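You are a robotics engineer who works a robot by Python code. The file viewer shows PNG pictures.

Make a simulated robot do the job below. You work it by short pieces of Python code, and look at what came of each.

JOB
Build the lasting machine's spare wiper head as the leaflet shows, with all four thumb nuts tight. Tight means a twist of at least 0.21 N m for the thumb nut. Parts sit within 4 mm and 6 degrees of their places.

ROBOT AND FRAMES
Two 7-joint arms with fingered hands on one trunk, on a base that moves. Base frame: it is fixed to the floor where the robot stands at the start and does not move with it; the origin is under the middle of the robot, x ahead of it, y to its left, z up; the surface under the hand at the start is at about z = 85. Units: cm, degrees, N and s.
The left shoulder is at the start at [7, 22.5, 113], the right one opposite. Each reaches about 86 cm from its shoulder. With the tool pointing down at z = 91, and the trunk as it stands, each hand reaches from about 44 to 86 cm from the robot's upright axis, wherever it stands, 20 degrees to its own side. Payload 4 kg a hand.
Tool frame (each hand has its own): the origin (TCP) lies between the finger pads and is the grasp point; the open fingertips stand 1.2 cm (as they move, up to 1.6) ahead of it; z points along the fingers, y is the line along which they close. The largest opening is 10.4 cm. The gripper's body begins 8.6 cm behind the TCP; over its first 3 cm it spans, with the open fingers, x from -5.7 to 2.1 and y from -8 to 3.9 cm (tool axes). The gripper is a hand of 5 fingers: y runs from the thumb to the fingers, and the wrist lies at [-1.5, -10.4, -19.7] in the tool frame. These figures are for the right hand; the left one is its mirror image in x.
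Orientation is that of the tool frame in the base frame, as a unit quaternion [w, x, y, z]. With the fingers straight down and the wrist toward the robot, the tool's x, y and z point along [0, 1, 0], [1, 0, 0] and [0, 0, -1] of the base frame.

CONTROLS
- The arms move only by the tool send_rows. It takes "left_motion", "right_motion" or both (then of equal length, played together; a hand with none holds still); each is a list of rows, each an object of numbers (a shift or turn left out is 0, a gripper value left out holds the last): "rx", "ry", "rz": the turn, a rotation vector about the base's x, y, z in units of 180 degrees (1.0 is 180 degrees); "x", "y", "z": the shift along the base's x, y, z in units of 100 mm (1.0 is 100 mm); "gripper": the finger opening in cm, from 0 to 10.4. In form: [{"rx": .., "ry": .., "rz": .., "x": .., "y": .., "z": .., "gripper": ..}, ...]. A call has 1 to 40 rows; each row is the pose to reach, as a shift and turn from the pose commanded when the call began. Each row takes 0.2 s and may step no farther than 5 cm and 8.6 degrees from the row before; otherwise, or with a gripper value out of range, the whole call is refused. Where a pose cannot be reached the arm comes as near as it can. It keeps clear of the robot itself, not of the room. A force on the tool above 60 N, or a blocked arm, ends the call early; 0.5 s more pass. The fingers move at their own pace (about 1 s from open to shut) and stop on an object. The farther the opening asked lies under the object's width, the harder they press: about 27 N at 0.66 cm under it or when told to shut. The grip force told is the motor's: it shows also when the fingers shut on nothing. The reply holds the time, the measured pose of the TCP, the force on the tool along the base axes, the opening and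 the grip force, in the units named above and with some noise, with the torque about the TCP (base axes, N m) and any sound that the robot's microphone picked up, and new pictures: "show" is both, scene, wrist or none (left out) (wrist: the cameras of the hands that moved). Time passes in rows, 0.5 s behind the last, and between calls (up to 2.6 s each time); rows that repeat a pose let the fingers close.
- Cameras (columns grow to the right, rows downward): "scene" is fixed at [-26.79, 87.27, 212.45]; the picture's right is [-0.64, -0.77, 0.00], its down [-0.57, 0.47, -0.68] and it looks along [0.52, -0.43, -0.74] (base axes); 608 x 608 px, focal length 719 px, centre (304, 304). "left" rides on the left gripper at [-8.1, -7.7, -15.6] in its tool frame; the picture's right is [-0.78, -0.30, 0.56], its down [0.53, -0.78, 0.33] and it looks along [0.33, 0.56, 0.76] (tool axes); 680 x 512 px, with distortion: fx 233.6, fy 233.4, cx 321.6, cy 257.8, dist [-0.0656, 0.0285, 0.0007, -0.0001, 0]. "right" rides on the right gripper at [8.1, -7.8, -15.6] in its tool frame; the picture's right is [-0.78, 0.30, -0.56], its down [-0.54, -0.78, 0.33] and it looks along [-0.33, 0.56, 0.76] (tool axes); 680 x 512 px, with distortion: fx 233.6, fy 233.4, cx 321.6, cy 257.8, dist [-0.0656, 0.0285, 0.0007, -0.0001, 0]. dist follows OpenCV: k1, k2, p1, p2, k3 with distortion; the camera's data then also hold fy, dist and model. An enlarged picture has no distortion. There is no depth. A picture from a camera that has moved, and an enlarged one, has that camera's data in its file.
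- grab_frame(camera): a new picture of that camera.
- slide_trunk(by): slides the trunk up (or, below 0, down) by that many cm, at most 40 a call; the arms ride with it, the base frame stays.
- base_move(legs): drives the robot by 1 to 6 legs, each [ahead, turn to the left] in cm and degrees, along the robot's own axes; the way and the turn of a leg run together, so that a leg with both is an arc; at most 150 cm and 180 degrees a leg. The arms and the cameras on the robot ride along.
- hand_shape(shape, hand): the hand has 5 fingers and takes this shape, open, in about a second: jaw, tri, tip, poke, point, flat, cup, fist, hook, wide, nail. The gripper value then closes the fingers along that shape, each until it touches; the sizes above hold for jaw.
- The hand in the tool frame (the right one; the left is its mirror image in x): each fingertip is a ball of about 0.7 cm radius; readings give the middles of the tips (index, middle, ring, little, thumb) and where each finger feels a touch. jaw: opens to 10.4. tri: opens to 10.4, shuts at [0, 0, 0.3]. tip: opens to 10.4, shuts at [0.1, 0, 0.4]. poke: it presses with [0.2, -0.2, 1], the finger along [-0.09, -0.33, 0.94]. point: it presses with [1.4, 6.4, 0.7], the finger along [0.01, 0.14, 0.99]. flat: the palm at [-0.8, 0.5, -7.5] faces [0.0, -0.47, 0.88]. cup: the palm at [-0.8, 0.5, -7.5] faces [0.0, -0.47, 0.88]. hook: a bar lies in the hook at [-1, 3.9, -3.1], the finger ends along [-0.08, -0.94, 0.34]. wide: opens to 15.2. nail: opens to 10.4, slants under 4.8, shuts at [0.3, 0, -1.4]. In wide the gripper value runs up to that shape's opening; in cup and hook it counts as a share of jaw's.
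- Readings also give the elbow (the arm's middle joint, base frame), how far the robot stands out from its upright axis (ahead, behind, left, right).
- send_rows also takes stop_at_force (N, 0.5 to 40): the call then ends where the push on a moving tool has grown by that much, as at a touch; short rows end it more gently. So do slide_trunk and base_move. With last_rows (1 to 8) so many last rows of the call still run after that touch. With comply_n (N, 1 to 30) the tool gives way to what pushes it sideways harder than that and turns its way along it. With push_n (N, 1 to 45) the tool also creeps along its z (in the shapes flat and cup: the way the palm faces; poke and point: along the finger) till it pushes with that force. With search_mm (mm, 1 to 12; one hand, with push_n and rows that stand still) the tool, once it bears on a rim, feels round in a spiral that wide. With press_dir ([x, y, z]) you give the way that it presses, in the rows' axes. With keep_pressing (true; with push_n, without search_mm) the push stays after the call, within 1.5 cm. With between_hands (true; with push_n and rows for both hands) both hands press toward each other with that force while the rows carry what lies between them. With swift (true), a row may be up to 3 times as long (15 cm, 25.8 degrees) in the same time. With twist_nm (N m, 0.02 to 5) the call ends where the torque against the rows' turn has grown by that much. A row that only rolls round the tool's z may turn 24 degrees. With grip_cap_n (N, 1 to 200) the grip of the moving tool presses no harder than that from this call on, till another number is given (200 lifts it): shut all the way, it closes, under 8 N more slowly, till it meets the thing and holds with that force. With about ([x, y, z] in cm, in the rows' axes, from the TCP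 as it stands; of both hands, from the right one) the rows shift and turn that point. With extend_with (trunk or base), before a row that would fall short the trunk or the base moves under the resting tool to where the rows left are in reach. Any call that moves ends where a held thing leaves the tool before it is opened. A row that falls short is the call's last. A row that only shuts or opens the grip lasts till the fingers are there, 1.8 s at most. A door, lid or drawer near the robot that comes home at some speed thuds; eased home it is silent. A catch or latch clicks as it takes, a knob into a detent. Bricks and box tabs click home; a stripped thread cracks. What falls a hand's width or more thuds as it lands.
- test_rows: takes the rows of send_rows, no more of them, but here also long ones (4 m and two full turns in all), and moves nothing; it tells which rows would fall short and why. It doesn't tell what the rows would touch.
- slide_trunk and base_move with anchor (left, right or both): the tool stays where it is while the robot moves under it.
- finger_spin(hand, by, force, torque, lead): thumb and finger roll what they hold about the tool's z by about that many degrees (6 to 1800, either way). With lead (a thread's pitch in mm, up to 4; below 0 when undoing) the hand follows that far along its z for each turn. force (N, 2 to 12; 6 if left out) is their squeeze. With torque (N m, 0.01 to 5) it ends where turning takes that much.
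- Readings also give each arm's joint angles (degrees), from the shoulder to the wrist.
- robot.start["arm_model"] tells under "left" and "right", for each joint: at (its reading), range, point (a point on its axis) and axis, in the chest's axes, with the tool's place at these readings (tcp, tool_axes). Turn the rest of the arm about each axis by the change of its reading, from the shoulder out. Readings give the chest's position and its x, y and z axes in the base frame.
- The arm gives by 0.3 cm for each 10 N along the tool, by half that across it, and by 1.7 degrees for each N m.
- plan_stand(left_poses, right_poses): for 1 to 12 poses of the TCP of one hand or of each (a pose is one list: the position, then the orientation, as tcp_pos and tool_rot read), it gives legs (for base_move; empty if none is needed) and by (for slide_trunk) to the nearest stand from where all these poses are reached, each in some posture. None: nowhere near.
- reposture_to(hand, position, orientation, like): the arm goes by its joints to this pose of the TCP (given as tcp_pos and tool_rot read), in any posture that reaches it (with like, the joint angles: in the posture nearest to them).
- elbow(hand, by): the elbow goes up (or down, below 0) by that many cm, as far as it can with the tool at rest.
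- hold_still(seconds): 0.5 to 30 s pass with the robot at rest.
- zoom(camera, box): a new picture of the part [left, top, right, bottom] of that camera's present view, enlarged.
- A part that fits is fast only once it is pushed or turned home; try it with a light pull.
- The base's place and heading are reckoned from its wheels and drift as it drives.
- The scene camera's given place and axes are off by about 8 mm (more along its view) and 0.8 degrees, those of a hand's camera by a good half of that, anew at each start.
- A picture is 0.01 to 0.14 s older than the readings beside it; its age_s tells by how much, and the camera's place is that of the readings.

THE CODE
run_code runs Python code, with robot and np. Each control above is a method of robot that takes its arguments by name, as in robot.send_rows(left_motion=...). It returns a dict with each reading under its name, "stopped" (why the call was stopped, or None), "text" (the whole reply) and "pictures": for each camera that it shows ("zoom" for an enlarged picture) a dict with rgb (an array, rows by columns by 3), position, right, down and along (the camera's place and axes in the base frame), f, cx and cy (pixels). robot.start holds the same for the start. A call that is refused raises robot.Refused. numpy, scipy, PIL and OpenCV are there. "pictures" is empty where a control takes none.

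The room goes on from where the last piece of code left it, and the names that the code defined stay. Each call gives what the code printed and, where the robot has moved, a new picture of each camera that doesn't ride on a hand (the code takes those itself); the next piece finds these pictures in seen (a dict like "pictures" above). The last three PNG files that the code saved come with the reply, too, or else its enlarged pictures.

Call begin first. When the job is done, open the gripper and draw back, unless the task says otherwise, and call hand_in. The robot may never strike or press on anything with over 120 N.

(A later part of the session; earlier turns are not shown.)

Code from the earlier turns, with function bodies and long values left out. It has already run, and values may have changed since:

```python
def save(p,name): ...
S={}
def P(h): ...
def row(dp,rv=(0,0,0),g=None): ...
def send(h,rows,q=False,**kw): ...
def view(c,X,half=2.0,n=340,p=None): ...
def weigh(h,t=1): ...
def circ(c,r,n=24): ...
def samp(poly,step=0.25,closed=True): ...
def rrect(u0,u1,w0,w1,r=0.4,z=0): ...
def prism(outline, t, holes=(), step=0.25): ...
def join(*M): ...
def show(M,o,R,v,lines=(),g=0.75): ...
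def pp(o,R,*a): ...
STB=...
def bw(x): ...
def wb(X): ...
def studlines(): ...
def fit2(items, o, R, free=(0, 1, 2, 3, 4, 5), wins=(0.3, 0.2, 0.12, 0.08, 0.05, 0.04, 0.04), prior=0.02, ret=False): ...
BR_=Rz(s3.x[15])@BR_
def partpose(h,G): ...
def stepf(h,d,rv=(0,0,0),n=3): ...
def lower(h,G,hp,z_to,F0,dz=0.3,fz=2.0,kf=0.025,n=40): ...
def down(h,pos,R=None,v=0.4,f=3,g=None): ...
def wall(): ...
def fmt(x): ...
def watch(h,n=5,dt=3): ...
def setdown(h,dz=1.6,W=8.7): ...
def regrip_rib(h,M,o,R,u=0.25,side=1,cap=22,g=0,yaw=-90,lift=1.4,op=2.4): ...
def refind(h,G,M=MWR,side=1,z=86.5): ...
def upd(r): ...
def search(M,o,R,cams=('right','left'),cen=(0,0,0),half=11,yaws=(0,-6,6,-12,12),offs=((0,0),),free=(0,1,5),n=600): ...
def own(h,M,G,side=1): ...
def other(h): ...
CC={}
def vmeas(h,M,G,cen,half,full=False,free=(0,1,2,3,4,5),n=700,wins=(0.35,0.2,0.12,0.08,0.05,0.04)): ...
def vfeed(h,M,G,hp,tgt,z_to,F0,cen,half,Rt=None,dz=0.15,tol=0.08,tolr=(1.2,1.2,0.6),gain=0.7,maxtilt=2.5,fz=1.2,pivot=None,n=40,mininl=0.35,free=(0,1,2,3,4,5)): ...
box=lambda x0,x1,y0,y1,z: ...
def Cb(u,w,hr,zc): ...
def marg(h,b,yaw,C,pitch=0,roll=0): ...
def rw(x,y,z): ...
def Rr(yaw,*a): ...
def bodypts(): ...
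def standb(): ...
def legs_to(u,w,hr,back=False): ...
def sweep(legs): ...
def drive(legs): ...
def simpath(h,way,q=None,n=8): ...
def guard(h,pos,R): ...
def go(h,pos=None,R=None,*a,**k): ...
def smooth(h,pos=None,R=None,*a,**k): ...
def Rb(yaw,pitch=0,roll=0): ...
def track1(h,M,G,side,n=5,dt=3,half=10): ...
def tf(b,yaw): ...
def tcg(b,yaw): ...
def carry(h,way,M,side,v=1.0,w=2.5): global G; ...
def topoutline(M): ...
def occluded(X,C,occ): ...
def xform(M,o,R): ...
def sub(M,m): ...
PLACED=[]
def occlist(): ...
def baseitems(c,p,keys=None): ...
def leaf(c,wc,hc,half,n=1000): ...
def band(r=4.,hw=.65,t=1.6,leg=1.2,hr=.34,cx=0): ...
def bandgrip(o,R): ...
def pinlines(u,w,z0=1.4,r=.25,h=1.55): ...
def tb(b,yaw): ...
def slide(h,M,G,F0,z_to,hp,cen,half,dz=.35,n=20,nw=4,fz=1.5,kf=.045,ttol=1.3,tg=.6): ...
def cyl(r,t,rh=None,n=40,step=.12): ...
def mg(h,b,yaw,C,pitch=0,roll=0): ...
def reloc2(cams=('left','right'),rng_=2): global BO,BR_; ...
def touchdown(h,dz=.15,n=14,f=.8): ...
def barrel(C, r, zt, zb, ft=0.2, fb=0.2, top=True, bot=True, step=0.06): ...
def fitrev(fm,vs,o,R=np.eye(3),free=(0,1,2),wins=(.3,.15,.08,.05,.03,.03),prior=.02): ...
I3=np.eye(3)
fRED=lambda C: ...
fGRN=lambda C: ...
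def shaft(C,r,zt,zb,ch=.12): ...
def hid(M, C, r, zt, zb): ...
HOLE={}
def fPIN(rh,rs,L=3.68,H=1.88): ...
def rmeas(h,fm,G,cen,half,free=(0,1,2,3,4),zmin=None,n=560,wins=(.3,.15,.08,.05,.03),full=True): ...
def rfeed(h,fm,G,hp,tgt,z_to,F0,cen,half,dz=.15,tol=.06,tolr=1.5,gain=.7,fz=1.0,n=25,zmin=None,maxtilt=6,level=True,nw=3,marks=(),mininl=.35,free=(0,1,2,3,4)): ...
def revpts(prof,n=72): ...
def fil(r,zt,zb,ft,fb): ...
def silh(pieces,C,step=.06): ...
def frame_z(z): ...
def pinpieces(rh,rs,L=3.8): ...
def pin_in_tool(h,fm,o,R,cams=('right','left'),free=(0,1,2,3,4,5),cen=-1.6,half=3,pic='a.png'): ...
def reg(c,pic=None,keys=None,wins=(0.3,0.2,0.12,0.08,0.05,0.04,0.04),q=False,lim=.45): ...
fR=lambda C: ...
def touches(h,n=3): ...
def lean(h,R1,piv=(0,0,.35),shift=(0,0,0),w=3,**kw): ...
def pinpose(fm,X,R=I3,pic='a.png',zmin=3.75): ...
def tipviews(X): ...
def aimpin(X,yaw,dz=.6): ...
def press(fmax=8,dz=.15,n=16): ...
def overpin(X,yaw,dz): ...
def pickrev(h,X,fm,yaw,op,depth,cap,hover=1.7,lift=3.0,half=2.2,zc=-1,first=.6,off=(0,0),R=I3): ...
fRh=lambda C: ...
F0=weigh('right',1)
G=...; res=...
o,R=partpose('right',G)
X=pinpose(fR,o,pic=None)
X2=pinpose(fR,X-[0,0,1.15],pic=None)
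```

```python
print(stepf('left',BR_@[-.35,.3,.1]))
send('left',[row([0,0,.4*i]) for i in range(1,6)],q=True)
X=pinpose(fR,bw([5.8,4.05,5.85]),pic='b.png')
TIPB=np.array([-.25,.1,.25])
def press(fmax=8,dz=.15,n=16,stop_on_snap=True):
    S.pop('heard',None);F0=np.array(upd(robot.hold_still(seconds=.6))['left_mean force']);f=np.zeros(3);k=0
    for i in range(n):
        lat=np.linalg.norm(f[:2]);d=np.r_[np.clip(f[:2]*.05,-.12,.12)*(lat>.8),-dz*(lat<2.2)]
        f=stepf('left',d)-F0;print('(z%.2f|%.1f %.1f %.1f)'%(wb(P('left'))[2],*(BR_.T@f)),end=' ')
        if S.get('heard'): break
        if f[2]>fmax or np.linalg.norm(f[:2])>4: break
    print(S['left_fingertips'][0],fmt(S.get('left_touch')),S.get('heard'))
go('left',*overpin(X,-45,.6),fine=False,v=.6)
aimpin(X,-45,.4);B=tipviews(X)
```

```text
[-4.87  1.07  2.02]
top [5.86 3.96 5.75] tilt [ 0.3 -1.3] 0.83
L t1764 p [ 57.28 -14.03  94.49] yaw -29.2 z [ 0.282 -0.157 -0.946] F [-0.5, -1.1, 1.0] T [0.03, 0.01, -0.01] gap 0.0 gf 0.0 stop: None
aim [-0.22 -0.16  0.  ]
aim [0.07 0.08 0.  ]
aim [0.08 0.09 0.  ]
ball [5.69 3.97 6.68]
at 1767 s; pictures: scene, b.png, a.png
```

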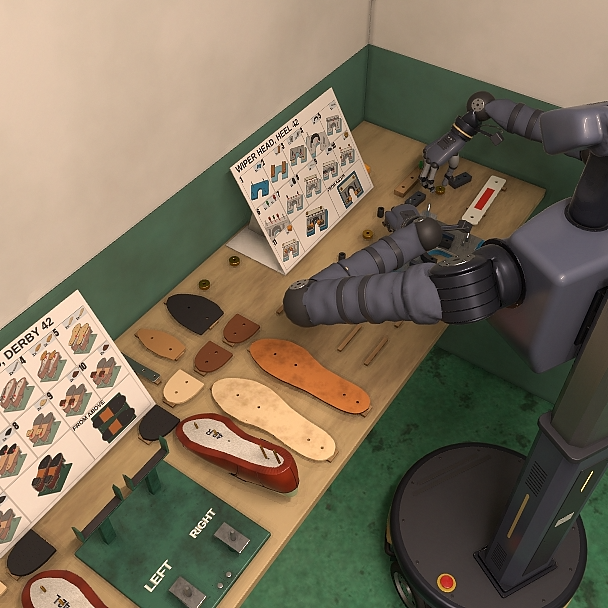

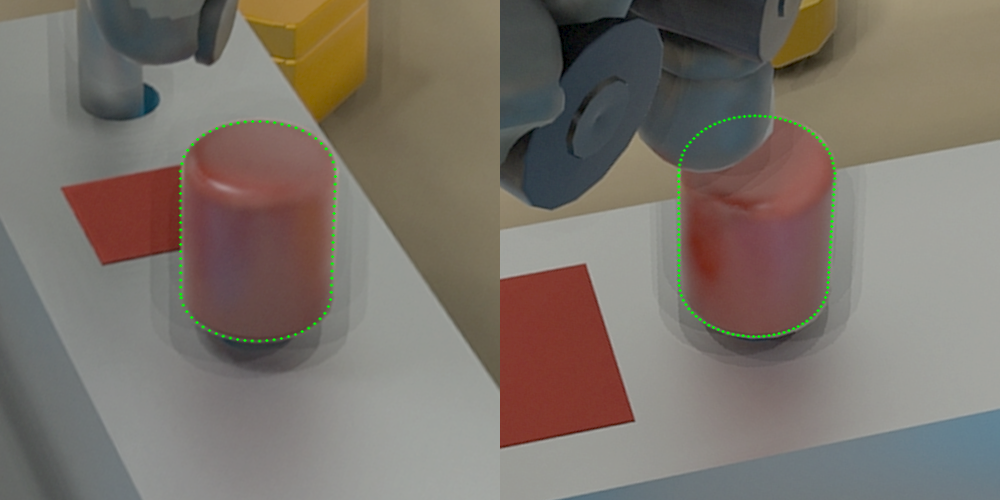

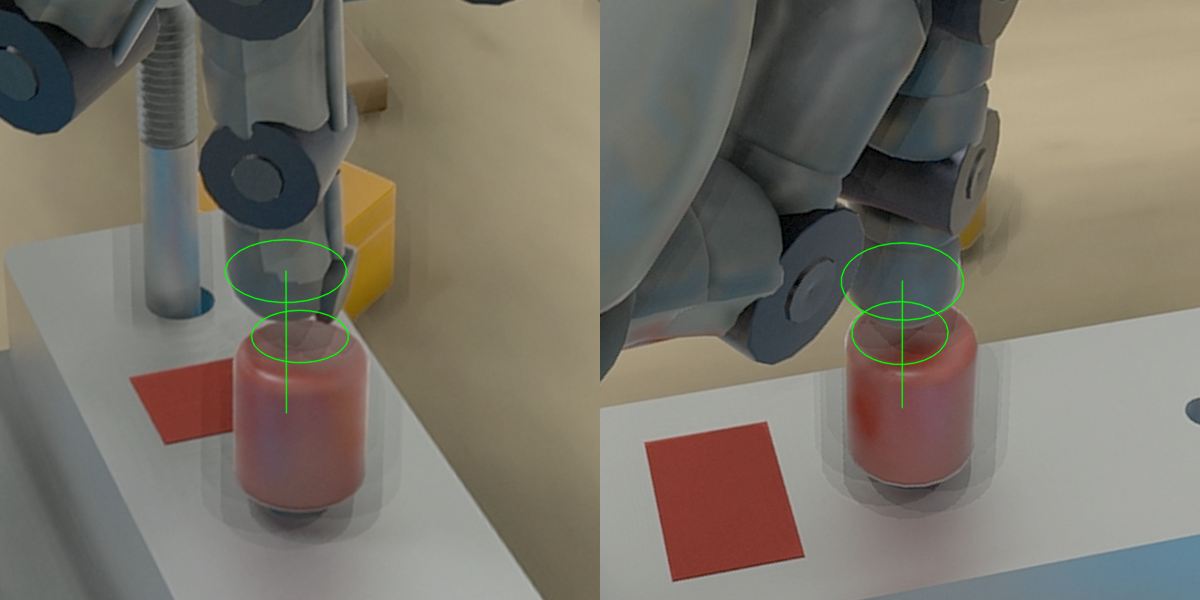

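```python
press(18,dz=.15,n=18)
X2=pinpose(fR,X-[0,0,.3],pic=None);B=tipviews(X2)
```

```text
(z6.96|0.2 -0.1 -0.1) (z6.68|-0.1 -0.3 0.2) (z6.77|0.0 0.2 -0.0) (z6.73|0.1 -0.2 1.9) (z6.48|-0.4 -0.7 4.0) (z6.54|-0.8 0.3 5.7) (z6.45|-0.2 -0.3 8.0) (z6.33|0.7 -1.0 8.2)   > heard: snap
(z6.13|0.6 -0.5 7.9) [-0.28, -0.21, 0.27] (-0.37 0.15 1.04) - - - - snap
top [5.81 3.97 5.43] tilt [-1.2 -1.3] 0.85
ball [5.64 4.08 5.82]
at 1775 s; pictures: scene, a.png
```

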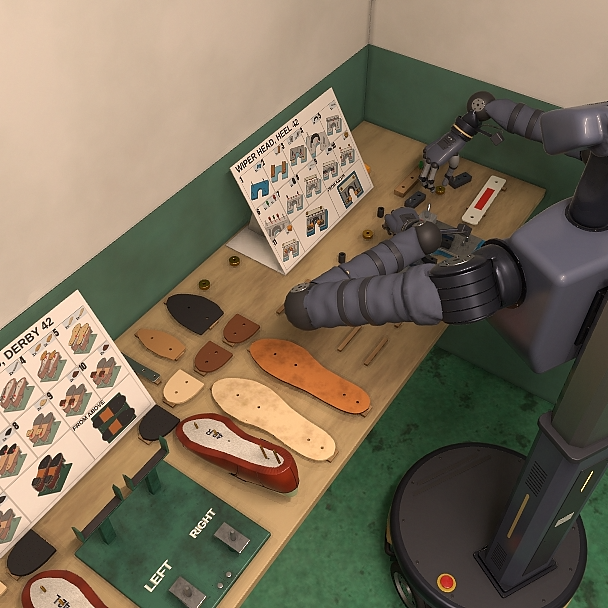

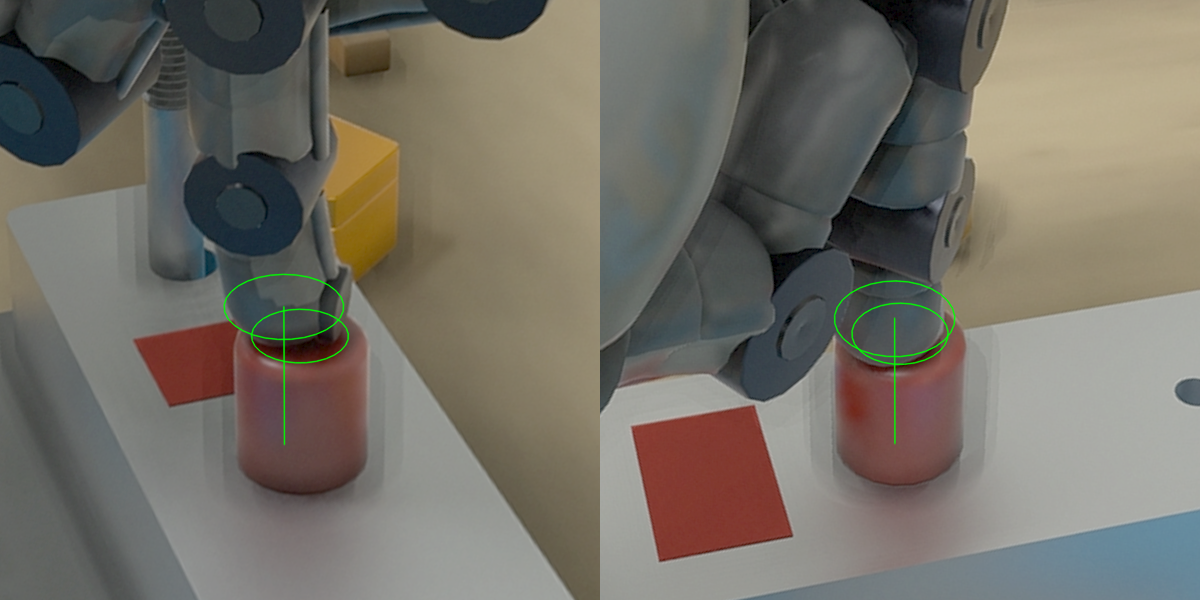

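```python
send('left',[row([0,0,.4*i]) for i in range(1,6)],q=True)
go('left',P('left')+[0,0,6],fine=False)
go('left',bw([6,17,14]),Rb(-60),fine=False)
go('left',bw([5,22,6]),Rb(-80),fine=False)
def resurvey(pic=None):
    use=[p[5] for p in PLACED]
    for p in PLACED: p[5]=False
    reg('left');reg('right')
    occ=occlist()
    for k,p in enumerate(PLACED):
        n,M=p[:2];o,R=bw(p[2]),BR_@p[3];cen=o+R@M[0].mean(0);half=min(13,np.ptp(M[0],axis=0).max()/2+2)
        vs=[view(c,cen,half,700) for c in('right','left')];oc=[x for j,x in enumerate(occ) if j!=k]
        it=[(sub(M,~occluded(o+M[0]@R.T,v['position'],oc)),v) for v in vs]
        o,R,inl=fit2(it,o,R,free=(0,1,5),wins=(.2,.1,.06,.04));print(n,end=' ');pp(wb(o),BR_.T@R,round(inl,2));p[2:4]=[wb(o),BR_.T@R]
    for p,u in zip(PLACED,use): p[5]=u
resurvey()
go('right',bw([14,-22,11]),Rb(20),fine=False)
go('right',bw([18.9,-30.8,8]),Rb(-20),g=2.6,fine=False);print(wall())
PG=pinpieces(.6,.23);fG=lambda C:silh(PG,C);fGh=lambda C:silh(PG[:1],C)
G=pickrev('right',bw([18.9,-30.8,2.15]),fGh,-20,2.6,.4,4.5,off=(0,.15))
```

```text
L t1778 p [ 57.26 -14.14 101.02] yaw -29.2 z [ 0.287 -0.161 -0.944] F [-0.9, -0.2, 0.3] T [-0.05, 0.02, -0.01] gap 0.0 gf 0.0 stop: None
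L t1779 p [ 53.89  -1.79 101.  ] yaw -44.6 z [ 0.009 -0.001 -1.   ] F [0.7, 0.1, -0.1] T [-0.07, 0.01, -0.01] gap 0.0 gf 0.0 stop: None
L t1780 p [51.54  2.86 93.21] yaw -63.9 z [ 0.  0. -1.] F [0.2, 0.4, 0.7] T [0.02, 0.01, 0.01] gap 0.0 gf 0.0 stop: None
reg left n 540  o [-0.1  -0.2  -0.06] yaw -0.01 tilt [0. 0.] 0.86
reg right n 535  o [-0.08 -0.21 -0.19] yaw -0.04 tilt [0. 0.] 0.81
WR o [ 0.04 -8.78  1.4 ] yaw -0.60 tilt [0. 0.] 0.6
WL o [0.   8.81 1.4 ] yaw 0.31 tilt [0. 0.] 0.64
BD o [-2.31  0.02  3.42] yaw 0.17 tilt [-0.09  0.07] 0.93
BAR o [ 5.86 -0.03  3.65] yaw -0.10 tilt [-0.12  0.02] 0.63
R t1782 p [ 72.23 -37.09  98.02] yaw 35.9 z [-0.004  0.006 -1.   ] F [0.8, -0.6, 1.6] T [0.0, -0.02, -0.01] gap 2.74 gf 0.1 stop: None
R t1784 p [ 79.06 -44.48  95.24] yaw -4.3 z [-0.    -0.006 -1.   ] F [-0.6, -1.0, -0.7] T [0.02, -0.03, 0.01] gap 2.61 gf 0.0 stop: None
(np.float64(21.7), np.float64(15.8))
R t1785 p [ 79.14 -44.23  92.51] yaw -4.1 z [-0.006 -0.003 -1.   ] F [0.7, 0.1, 0.4] T [-0.02, 0.01, 0.0] gap 2.61 gf 0.1 stop: None
seen [ 18.71 -30.88   2.15] 0.62 in tool [-0.19  0.01  3.2 ]
seen [ 18.87 -30.88   2.15] 0.6 in tool [0.02 0.26 1.57]
R t1788 p [ 79.   -44.32  89.17] yaw -4.2 z [ 0.003  0.008 -1.   ] F [0.2, 0.8, 0.4] T [-0.01, -0.03, 0.0] gap 2.61 gf 0.0 stop: None
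seen [ 18.89 -30.75   2.15] 0.67 in tool [ 0.09  0.25 -0.14]
seen [ 18.88 -30.84   2.15] 0.6 in tool [-0.03  0.2  -0.37]
gap 0.6 gf 3.2 [0] touch [0.3  0.3  0.39] normal [-0.83 -0.55  0.03] [1] touch [-0.49  0.56  0.34] normal [ 0.6  -0.8   0.02] [4] touch [-0.08 -0.5   0.26] normal [-0.09  1.    0.01]
gap 0.57 gf 2.8 [0] touch [0.31 0.3  0.38] normal [-0.91 -0.4   0.07] [1] touch [-0.64  0.57  0.43] normal [ 0.43 -0.88  0.17] [4] touch [-0.24 -0.5   0.36] normal [-0.29  0.94  0.16]
at 1795 s; pictures: scene, a.png
```

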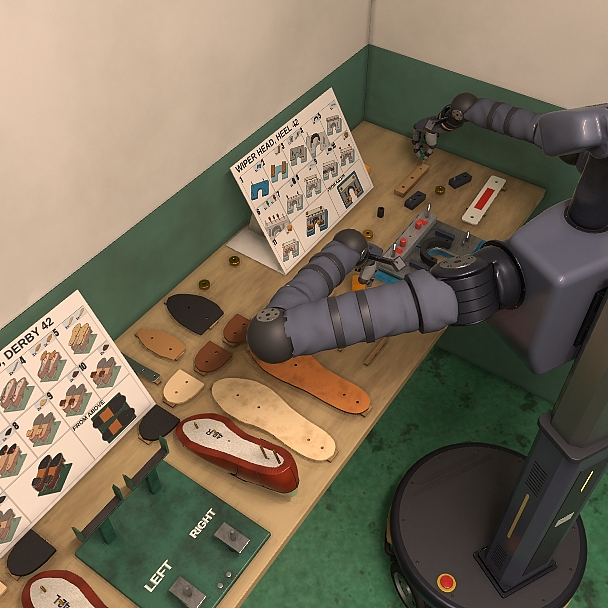

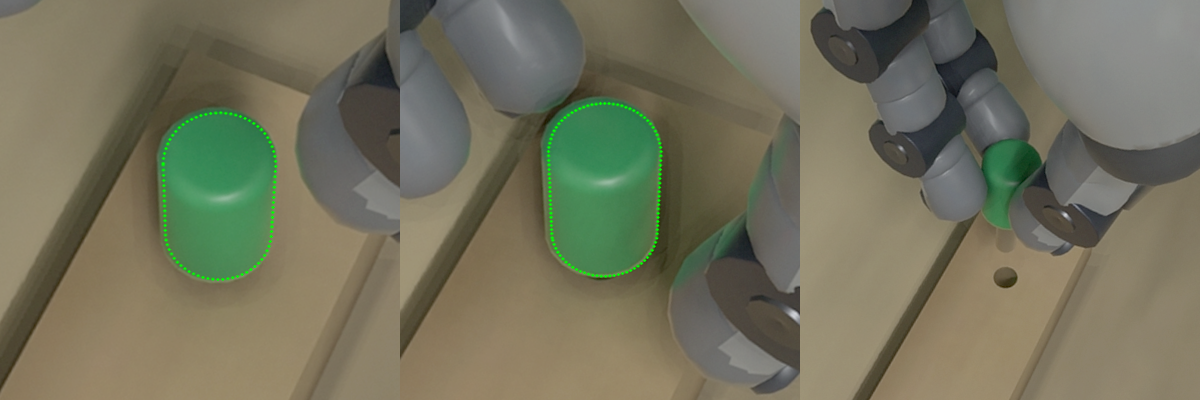

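```python
PG=pinpieces(.64,.23);fG=lambda C:silh(PG,C);fGh=lambda C:silh(PG[:1],C)
for i in range(3): T,Fg=touches('right',3)
o,R,G=pin_in_tool('right',fG,*partpose('right',G),cams=('right',),free=(0,1,3,4),half=2.6)
```

```text
gap 0.57 gf 3.5 [0] touch [0.26 0.29 0.39] normal [-0.92 -0.38  0.08] [1] touch [-0.6   0.62  0.4 ] normal [ 0.52 -0.84  0.13] [4] touch [-0.19 -0.5   0.29] normal [-0.24  0.97  0.05]
gap 0.57 gf 3.4 [0] touch [0.31 0.3  0.42] normal [-0.91 -0.39  0.12] [1] touch [-0.59  0.62  0.42] normal [ 0.52 -0.84  0.18] [4] touch [-0.2  -0.5   0.29] normal [-0.25  0.97  0.06]
gap 0.56 gf 3.6 [0] touch [0.27 0.36 0.4 ] normal [-0.94 -0.34  0.04] [1] touch [-0.59  0.6   0.4 ] normal [ 0.52 -0.84  0.14] [4] touch [-0.21 -0.58  0.3 ] normal [-0.34  0.94  0.1 ]
top [ 18.66 -30.8    5.07] axis [-0.05  0.02  1.  ] inl 0.73 | head middle in tool [-0.19  0.07  0.46] axis [ 0.01 -0.05 -1.  ]
at 1800 s; pictures: scene, a.png
```

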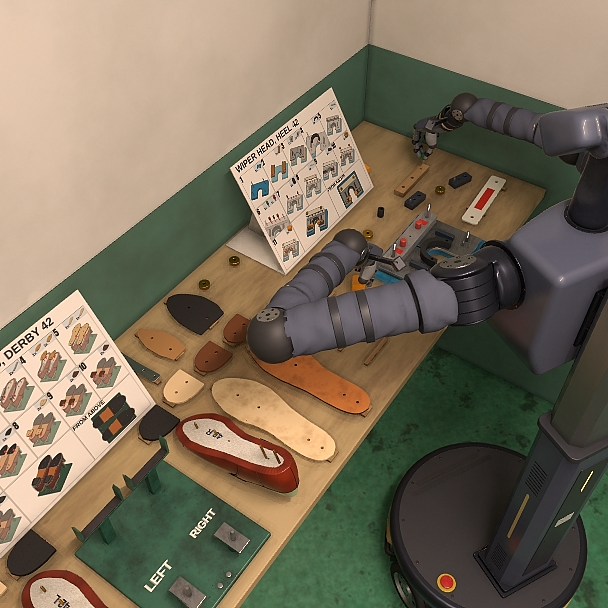

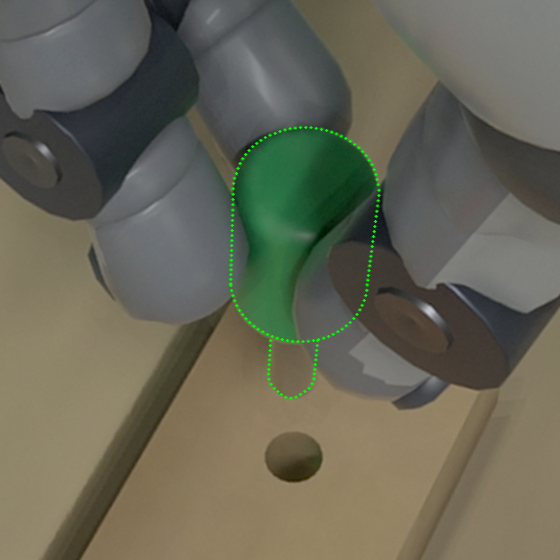

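```python
smooth('right',bw([17,-22,12]),Rb(-5),v=1.5,q=True)
smooth('right',bw([9,-2,13.5]),Rb(10),v=2,w=4,q=True)
smooth('right',bw([5.8,0,8.8]),Rb(10),v=1.2,q=True);print(S['right_finger_gap'],fmt(S.get('right_touch')))
reg('right');reg('left')
X=bw([5.86,-.03,3.61]);p_,tg=samp(circ([0,0,0],.27,40),1);Mh=(p_,tg,0*p_);vh=[view(c,X,1.2,240) for c in('right','left')]
Xh,_,inl=fit2([(Mh,v) for v in vh],X,I3,free=(0,1,2),wins=(.15,.08,.04));print(wb(Xh),inl);HOLE['C']=wb(Xh)
assert inl>.7
CC.clear();F0=weigh('right',.6)
res,G=rfeed('right',fG,G,[0,0,-3.8],HOLE['C'],3.85,F0,[0,0,-2.4],3.0,dz=.6,tolr=2.0,tol=.06,fz=1.5)
```

```text
0.46 (0.34 0.36 0.35) (-0.64 0.64 0.51) - - (-0.15 -0.48 0.32)
reg right n 1020  o [-0.1  -0.09 -0.11] yaw 0.13 tilt [0. 0.] 0.67
reg left n 2085  o [-0.19 -0.13 -0.02] yaw 0.05 tilt [0. 0.] 0.68
[ 5.87449045 -0.03792931  3.60492379] 1.0
mean F [-0.14, 0.07, -0.2] T [0.03, -0.03, 0.03] gap 0.46 touch [[0.33, 0.31, 0.44], [-0.57, 0.5, 0.53], None, None, [-0.24, -0.55, 0.26]]
(0.07 -0.10 z5.17 t-0.7,-0.8 i0.71|0.0 0.0 0.0) (0.05 -0.01 z5.16 t-0.8,-0.5 i0.74|-0.4 -0.0 0.6) (-0.01 -0.02 z4.58 t-1.0,-1.4 i0.71|0.1 0.1 -0.0) (-0.01 0.03 z3.95 t-0.3,-1.9 i0.73|0.4 0.0 0.3) (-0.08 -0.02 z3.85 t-0.2,-1.2 i0.71|0.1 -0.0 0.6) (0.05 0.06 z3.82 t-0.3,-1.7 i0.71|0.2 0.0 0.5) (-0.06 -0.03 z3.81 t-0.3,-1.4 i0.72|0.3 -0.4 0.3) 
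 done
at 1813 s; pictures: scene, a.png
```

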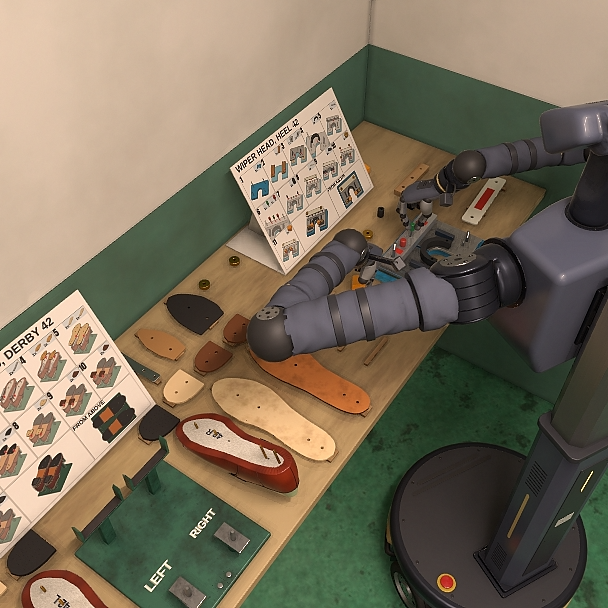

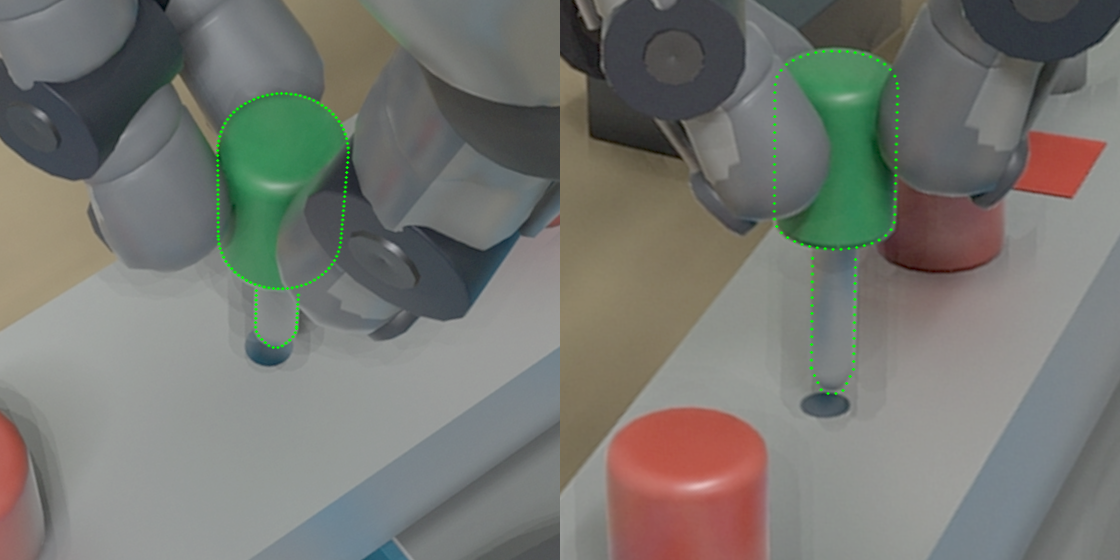

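```python
F0=weigh('right',1)
res,G=rfeed('right',fG,G,[0,0,-3.8],HOLE['C'],3.1,F0,[0,0,-2.0],3.0,dz=.18,level=False,tol=.055,fz=1.2,zmin=3.75,n=14,maxtilt=6)
if res=='done' or wb(partpose('right',G)[0])[2]<7.0:
    res,G=rfeed('right',fG,G,[0,0,-3.8],HOLE['C'],2.6,F0,[0,0,-2.0],3.0,dz=.15,level=False,tol=.15,fz=2.5,zmin=3.75,n=6,maxtilt=6)
```

```text
mean F [0.01, 0.05, -0.14] T [-0.03, 0.01, -0.02] gap 0.46 touch [[0.26, 0.29, 0.35], [-0.61, 0.57, 0.48], None, None, [-0.14, -0.48, 0.29]]
(-0.06 -0.03 z3.81 t-0.3,-1.8 i0.73|0.0 0.0 0.0) (-0.04 -0.00 z3.90 t-0.4,-1.7 i0.71|0.1 -0.6 -0.1) (-0.00 -0.01 z3.67 t-0.3,-1.3 i0.74|0.4 0.3 0.2) (0.04 -0.04 z3.51 t0.2,-1.7 i0.72|0.0 -0.0 0.2) (0.07 -0.01 z3.50 t-0.1,-1.9 i0.71|0.0 0.3 0.0) (-0.04 0.01 z3.38 t-0.3,-1.6 i0.74|-0.2 -0.2 0.0) (-0.02 -0.01 z3.10 t0.3,-2.4 i0.69|0.1 -0.5 0.3) 
 done
(-0.03 -0.02 z3.10 t0.3,-2.2 i0.70|0.0 0.0 0.0) (-0.01 -0.02 z3.01 t0.2,-1.6 i0.72|0.1 -0.2 0.3) (0.00 -0.01 z2.95 t0.1,-1.4 i0.68|0.3 -0.1 1.0) (-0.01 -0.03 z2.81 t0.5,-1.8 i0.69|-0.1 -0.4 2.1) (0.03 0.02 z2.73 t-1.1,-1.4 i0.74|-0.1 -0.3 2.8) 
 touch
at 1822 s; pictures: scene, a.png
```

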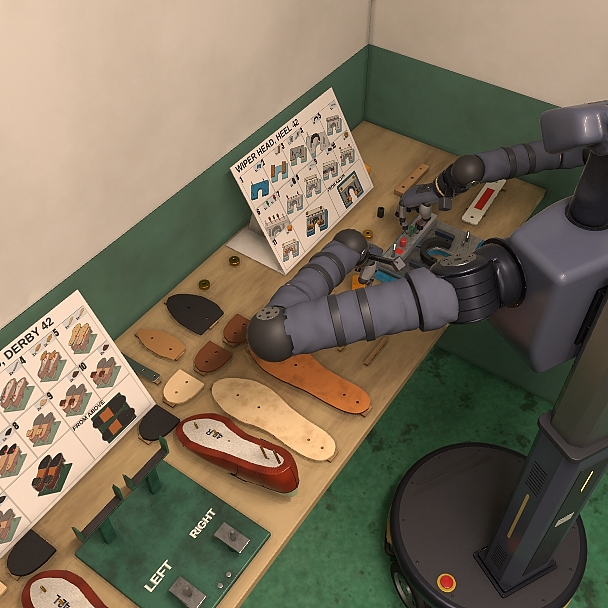

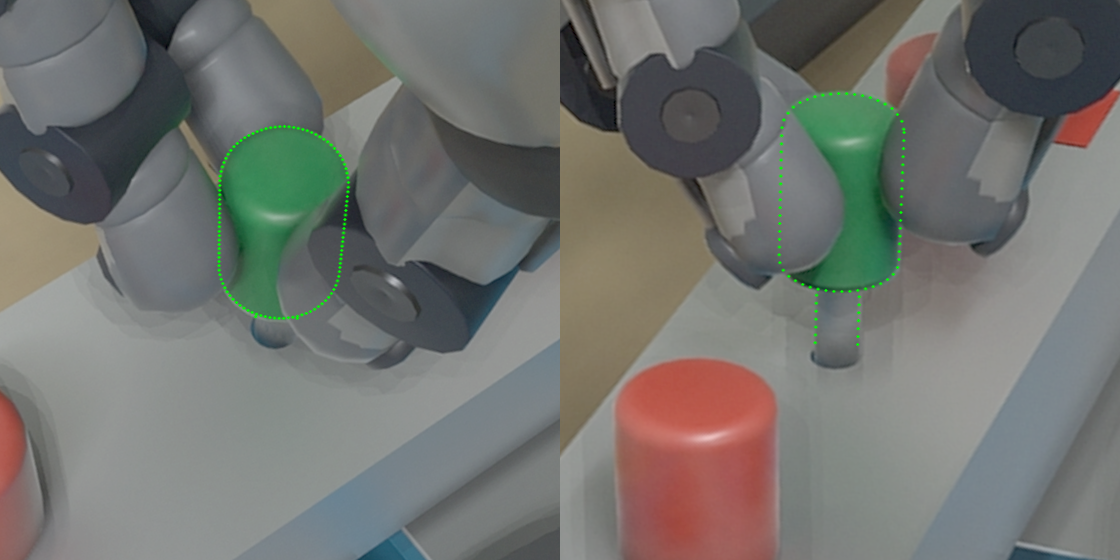

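```python
stepf('right',[0,0,.1])
send('right',[row([0,0,0],g=2.5)]*4,q=True)
o,R=partpose('right',G)
down('right',P('right')+[0,0,2.5],v=.6)
go('right',P('right')+[0,0,4],fine=False)
go('right',bw([8,-17,12]),Rb(55),fine=False)
go('right',bw([8,-18,7]),Rb(60),fine=False)
X=pinpose(fG,o,pic=None)
go('left',bw([7,16,15]),Rb(-45,19),fine=False)
go('left',*overpin(X,-45,6),fine=False)
down('left',*overpin(X,-45,.8),v=1)
aimpin(X,-45,.4);press(5.5,dz=.18,n=14)
send('left',[row([0,0,.3*i]) for i in range(1,4)],q=True)
X=pinpose(fG,X-[0,0,.7],pic=None)
aimpin(X,-45,.35);B=tipviews(X)
```

```text
R t1826 p [ 58.24 -18.22  95.84] yaw 25.7 z [ 0.  0. -1.] F [0.1, -0.1, 0.1] T [-0.01, -0.01, -0.02] gap 2.6 gf 0.1 stop: None
R t1827 p [ 58.17 -18.13  99.92] yaw 25.7 z [ 0.002 -0.001 -1.   ] F [-1.2, -0.2, 0.6] T [-0.04, 0.03, -0.01] gap 2.6 gf 0.0 stop: None
R t1829 p [ 65.04 -33.95  99.18] yaw 71.0 z [-0.003  0.007 -1.   ] F [-0.4, -0.5, -0.4] T [0.01, -0.02, 0.0] gap 2.6 gf 0.0 stop: None
R t1830 p [ 65.32 -34.88  94.14] yaw 75.9 z [ 0.004 -0.    -1.   ] F [0.0, 0.2, 0.3] T [-0.01, 0.02, 0.04] gap 2.6 gf 0.1 stop: None
top [ 5.79 -0.1   6.54] tilt [-1.8 -0.8] 0.93
L t1831 p [ 55.44  -2.44 102.01] yaw -29.6 z [ 0.274 -0.161 -0.948] F [0.2, 0.0, 0.8] T [-0.01, -0.02, -0.02] gap 0.0 gf 0.0 stop: None
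L t1833 p [ 57.89 -18.04 100.6 ] yaw -28.8 z [ 0.29  -0.158 -0.944] F [-0.7, -0.4, 0.1] T [-0.01, -0.02, -0.03] gap 0.0 gf 0.0 stop: None
L t1836 p [ 58.49 -18.    95.51] yaw -29.4 z [ 0.288 -0.161 -0.944] F [0.4, -0.3, -0.4] T [-0.02, 0.01, 0.01] gap 0.0 gf 0.2 stop: None
aim [-0.05 -0.05  0.  ]
(z7.60|1.2 -0.3 0.1) (z7.36|0.6 0.0 -0.5) (z7.18|0.3 0.1 0.1) (z7.34|0.6 0.2 1.7) (z7.03|0.4 -0.1 1.6) (z6.81|1.1 0.7 2.8) (z6.76|0.9 0.3 3.8) (z6.75|2.7 -0.9 5.9) [-0.32, -0.23, 0.14] (-0.49 -0.03 1.07) - - - - None
top [ 5.84 -0.    5.92] tilt [-1.   0.1] 0.96
aim [-0.03 -0.    0.  ]
ball [5.78 0.03 7.04]
at 1847 s; pictures: scene, a.png
```

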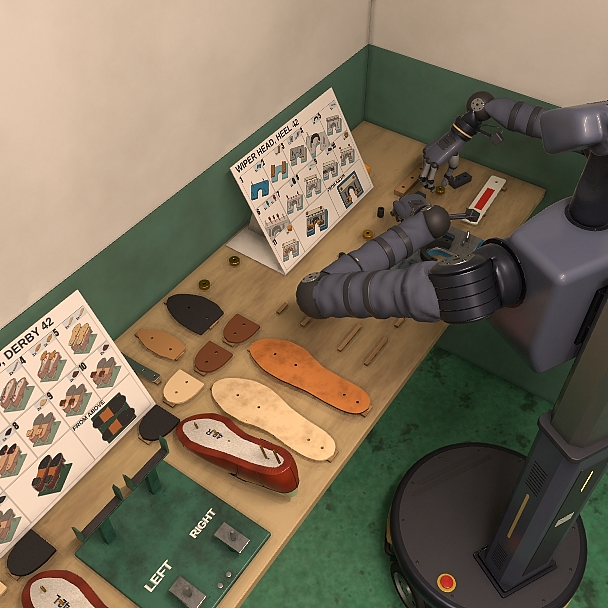

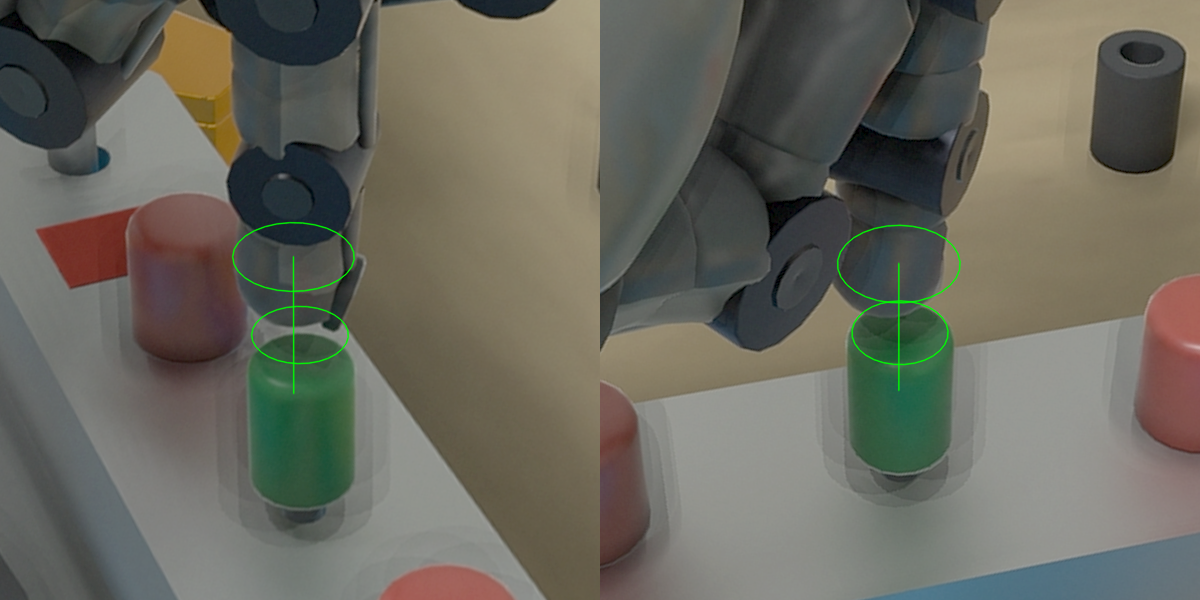

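```python
press(18,dz=.13,n=20)
X2=pinpose(fG,X-[0,0,.4],pic=None);B=tipviews(X2)
```

```text
(z7.09|0.0 -0.3 0.4) (z6.87|-0.2 -0.3 0.5) (z6.93|-0.1 -0.0 -0.5) (z6.79|0.2 0.0 0.3) (z6.76|0.1 -0.4 1.7) (z6.64|-0.2 0.6 4.0) (z6.64|0.3 0.6 5.9) (z6.62|0.1 0.1 6.5) (z6.65|-0.1 -0.2 7.5) (z6.26|-0.2 0.2 5.8)   > heard: snap
(z6.05|0.8 -0.6 5.9) [-0.23, -0.04, 0.32] (-0.40 0.23 1.00) - - - - snap
top [ 5.84 -0.03  5.41] tilt [-0.7 -0. ] 0.87
ball [6.05 0.13 5.73]
at 1857 s; pictures: scene, a.png
```

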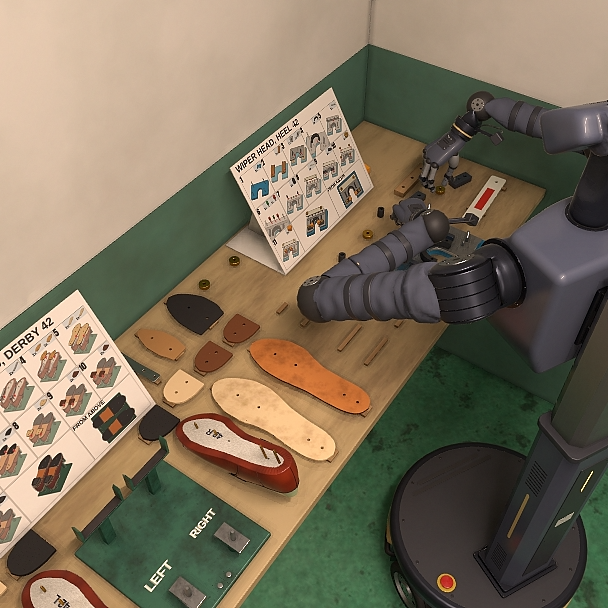

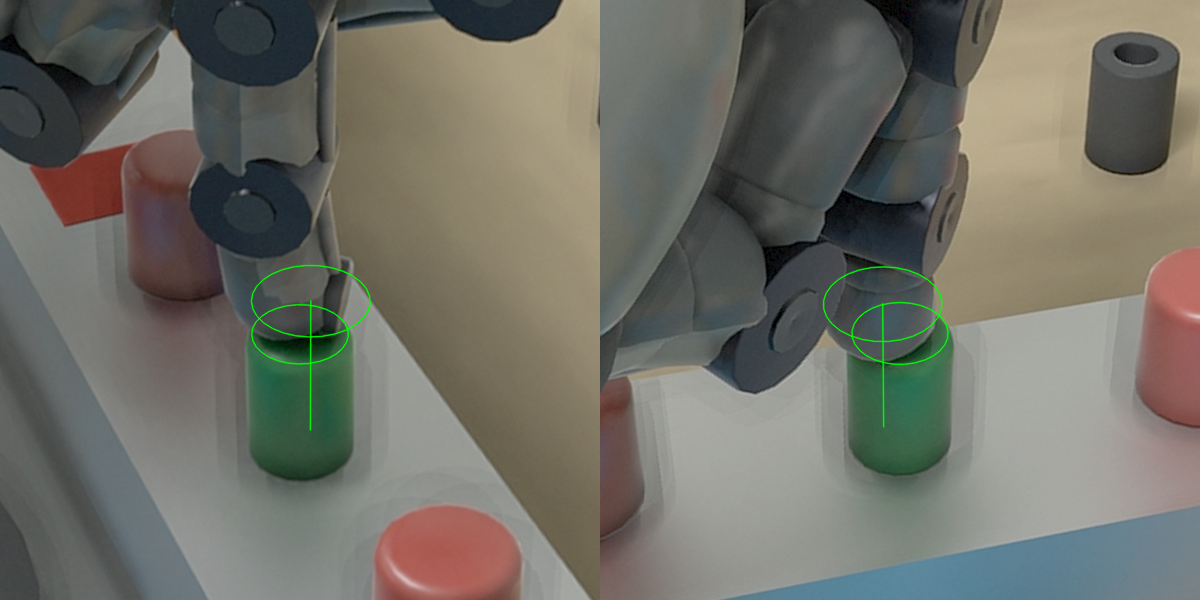

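```python
send('left',[row([0,0,.4*i]) for i in range(1,6)],q=True)
go('left',P('left')+[0,0,6],fine=False)
go('left',bw([5,12,14]),Rb(-60),fine=False)
go('left',bw([3,19,8]),Rb(-75),fine=False)
PLACED[3][1]=prism(rrect(-2,2,-11,11,.3),2.2,[])
def ringM(r,z=0,n=40):
    p_,tg=samp(circ([0,0,z],r,n),1);return (p_,tg,0*p_)
PS=[revpts([(.9,0),(.9,-2.4)])]
def fS(C):
    d=C[:2]/np.linalg.norm(C[:2]);Mt=ringM(.88);return join(silh(PS,C),sub(Mt,Mt[0][:,:2]@d>0.2),ringM(.47))
go('right',bw([14,-12,13]),Rb(20),fine=False)
go('right',bw([18.7,-8.2,7]),Rb(0),g=3.1,fine=False)
G=pickrev('right',bw([18.7,-8.2,.42]),fS,0,3.1,.4,6,off=(0,.1),lift=1.5,first=.8)
```

```text
L t1860 p [ 58.31 -18.   100.91] yaw -29.4 z [ 0.283 -0.155 -0.947] F [0.2, -0.3, 0.9] T [-0.04, 0.03, 0.0] gap 0.0 gf 0.1 stop: None
L t1861 p [ 54.53  -6.75 101.44] yaw -44.0 z [-0.006 -0.002 -1.   ] F [0.3, 0.2, 0.5] T [0.03, 0.01, 0.01] gap 0.0 gf 0.0 stop: None
L t1862 p [50.38 -0.62 95.01] yaw -59.4 z [ 0.003 -0.003 -1.   ] F [-0.5, 0.3, -0.9] T [-0.03, 0.03, 0.0] gap 0.0 gf 0.0 stop: None
R t1864 p [ 69.24 -27.36 100.02] yaw 35.5 z [-0.002  0.001 -1.   ] F [0.0, -0.8, 0.8] T [-0.03, -0.03, -0.01] gap 2.6 gf 0.1 stop: None
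R t1865 p [ 73.09 -22.67  94.26] yaw 15.8 z [-0.002 -0.006 -1.   ] F [0.6, -0.1, 0.0] T [0.0, -0.03, -0.03] gap 3.11 gf 0.1 stop: None
R t1867 p [ 72.89 -22.8   90.82] yaw 15.8 z [-0.004  0.005 -1.   ] F [0.3, -0.3, 0.3] T [0.01, -0.01, -0.01] gap 3.11 gf 0.2 stop: None
seen [18.83 -8.46  0.42] 0.77 in tool [-0.1   0.25  3.24]
seen [18.96 -8.5   0.42] 0.76 in tool [0.08 0.33 1.73]
R t1871 p [ 73.31 -22.64  87.19] yaw 15.8 z [ 0.003  0.    -1.   ] F [0.0, 0.5, -0.7] T [-0.02, 0.03, 0.02] gap 3.11 gf 0.1 stop: None
seen [18.94 -8.41  0.42] 0.73 in tool [-0.08 -0.1  -0.39]
seen [18.86 -8.59  0.42] 0.75 in tool [-0.13  0.05 -0.3 ]
seen [18.87 -8.42  0.42] 0.73 in tool [ 0.1   0.04 -0.41]
seen [19.   -8.55  0.42] 0.95 in tool [-0.05  0.31 -0.52]
gap 0.84 gf 4.3 [0] touch [0.52 0.72 0.34] normal [-0.76 -0.64 -0.11] [1] touch [-0.47  0.52  0.44] normal [ 0.75 -0.66  0.01] [4] touch [-0.01 -0.89  0.34] normal [-0.12  0.99  0.07]
gap 0.81 gf 6.3 [0] touch [0.46 0.64 0.36] normal [-0.78 -0.61 -0.12] [1] touch [-0.5   0.48  0.38] normal [ 0.62 -0.78 -0.06] [4] touch [-0.02 -0.91  0.32] normal [0.07 0.99 0.09]
at 1879 s; pictures: scene, a.png
```

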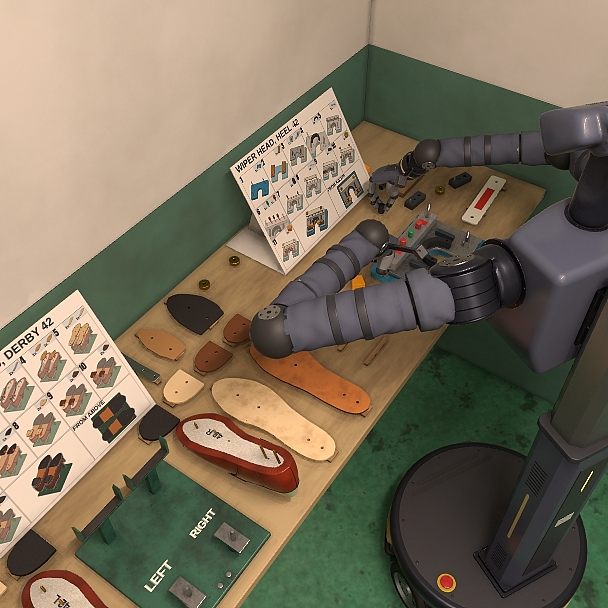

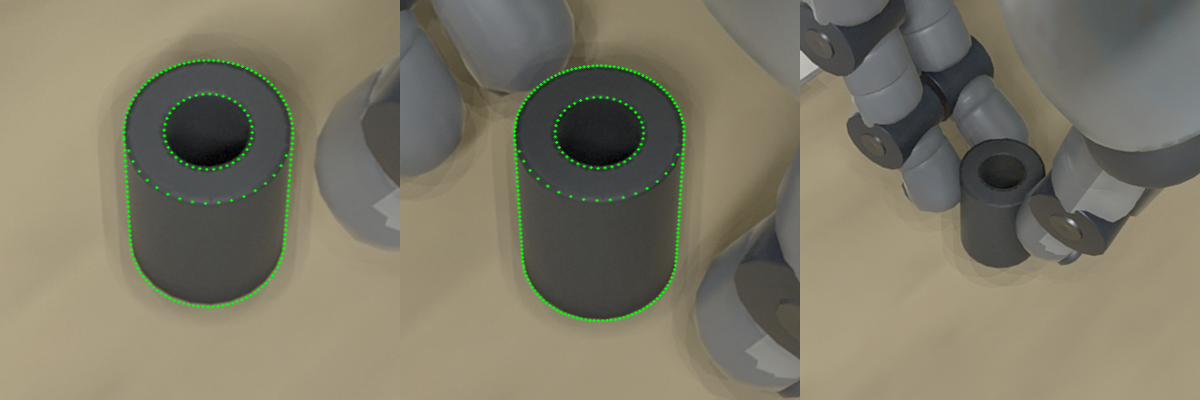

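```python
print(STB)
smooth('right',bw([17,-8.5,12.5]),Rb(10),v=1.5,q=True)
smooth('right',bw([5.7,-8.75,12.3]),Rb(25),v=1.5,w=4,q=True);print(wall())
CC.clear();F0=weigh('right',.6)
res,G=rfeed('right',fS,G,[0,0,-2.4],[5.75,-8.75],8.45,F0,[0,0,-2.2],3.0,dz=.7,tolr=2.0,tol=.06,fz=1.5,marks=studlines())
```

```text
{'RL': array([5.75, 8.75, 8.18]), 'RR': array([ 5.75, -8.75,  8.18]), 'FL': array([-5.75,  8.75,  4.68]), 'FR': array([-5.75, -8.75,  4.68])}
(np.float64(15.6), np.float64(30.0))
mean F [0.07, 0.06, 0.07] T [0.03, 0.0, 0.02] gap 0.87 touch [[0.57, 0.62, 0.48], [-0.58, 0.53, 0.41], None, None, [-0.05, -1.06, 0.29]]
(-0.04 0.14 z10.34 t-1.3,-0.9 i0.77|0.0 0.0 0.0) (-0.12 0.15 z10.29 t-0.7,-2.9 i0.81|0.2 -0.3 -0.1) (-0.02 -0.05 z10.36 t-0.2,-0.8 i0.78|0.5 0.5 -0.3) (-0.05 0.06 z9.64 t-0.3,-0.6 i0.80|-0.0 0.1 -0.1) (0.00 -0.09 z9.60 t-0.3,-0.7 i0.80|0.3 -0.2 -0.4) (0.04 -0.03 z9.62 t-0.9,1.7 i0.78|-0.1 -0.2 0.3) (-0.01 0.09 z8.92 t-1.0,2.2 i0.79|-0.3 -0.2 0.3) (-0.04 -0.15 z8.91 t0.6,0.8 i0.79|-0.4 0.1 -0.1) (-0.00 0.05 z8.91 t0.7,0.7 i0.81|-0.3 -0.5 -0.2) (-0.09 -0.05 z8.48 t0.9,0.8 i0.78|0.1 -0.4 0.4) (0.02 0.03 z8.47 t0.8,0.7 i0.80|0.1 0.0 -0.5) 
 done
at 1893 s; pictures: scene, a.png
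```

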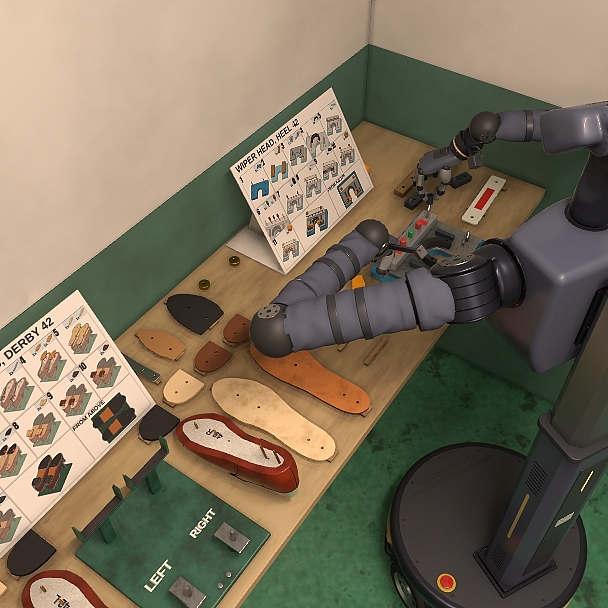

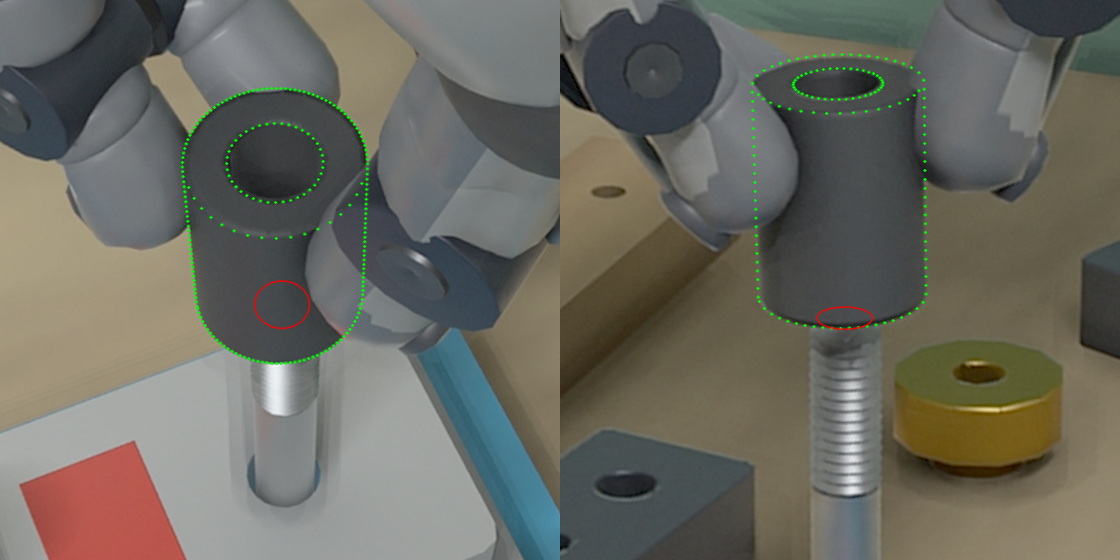

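```python
res,G=rfeed('right',fS,G,[0,0,-2.4],[5.75,-8.75],7.4,F0,[0,0,-2.2],3.0,dz=.2,level=False,tol=.08,fz=1.2,marks=studlines(),n=14)
if res=='done':
    res=lower('right',G,[0,0,-2.4],3.75,F0,dz=.35,fz=2,kf=.06)
    G,inl,vs,Ms=rmeas('right',fS,G,[0,0,-1.5],3);o,R=partpose('right',G);pp(wb(o),BR_.T@R,inl);save(np.hstack([show(M,o,R,v,g=.6) for M,v in zip(Ms,vs)]),'a.png')
```

```text
(0.02 0.03 z8.47 t0.8,0.7 i0.80|0.0 0.0 0.0) (0.05 0.02 z8.29 t0.7,0.8 i0.79|-0.1 -0.6 0.2) (-0.01 -0.04 z8.11 t0.7,0.7 i0.78|-0.3 0.0 -0.1) (-0.00 -0.06 z7.86 t0.9,0.6 i0.81|0.2 0.0 0.1) (0.03 0.02 z7.69 t1.0,1.0 i0.81|-0.1 -0.3 -0.2) (0.04 0.01 z7.47 t1.1,1.0 i0.78|-0.1 0.3 -0.3) (0.07 0.01 z7.45 t0.9,0.9 i0.79|-0.2 -0.2 -0.0) (-0.02 -0.05 z7.32 t1.1,0.8 i0.78|-0.3 0.1 -0.2) 
 done
done (5.64 -8.85 z6.93|0.1 -0.5 0.1) (5.59 -8.78 z6.79|0.1 0.0 -0.5) (5.68 -8.77 z6.24|0.1 -0.3 0.5) (5.72 -8.91 z5.95|-0.3 -0.3 -0.1) (5.66 -8.77 z5.75|-0.5 0.4 0.1) (5.73 -8.85 z5.19|1.0 0.0 0.0) (5.75 -8.86 z4.95|0.1 -0.1 0.1) (5.84 -8.97 z4.65|-0.4 -0.1 -0.0) (5.72 -8.78 z4.18|0.0 -0.3 -0.6) (5.71 -8.84 z3.88|0.1 -0.4 -0.8) (5.72 -8.90 z3.78|-0.3 0.2 -0.2)
o [ 5.82 -8.74  6.11] yaw 8.98 tilt [1.04 0.69] 0.7863013698630137
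at 1906 s; pictures: scene, a.png
```

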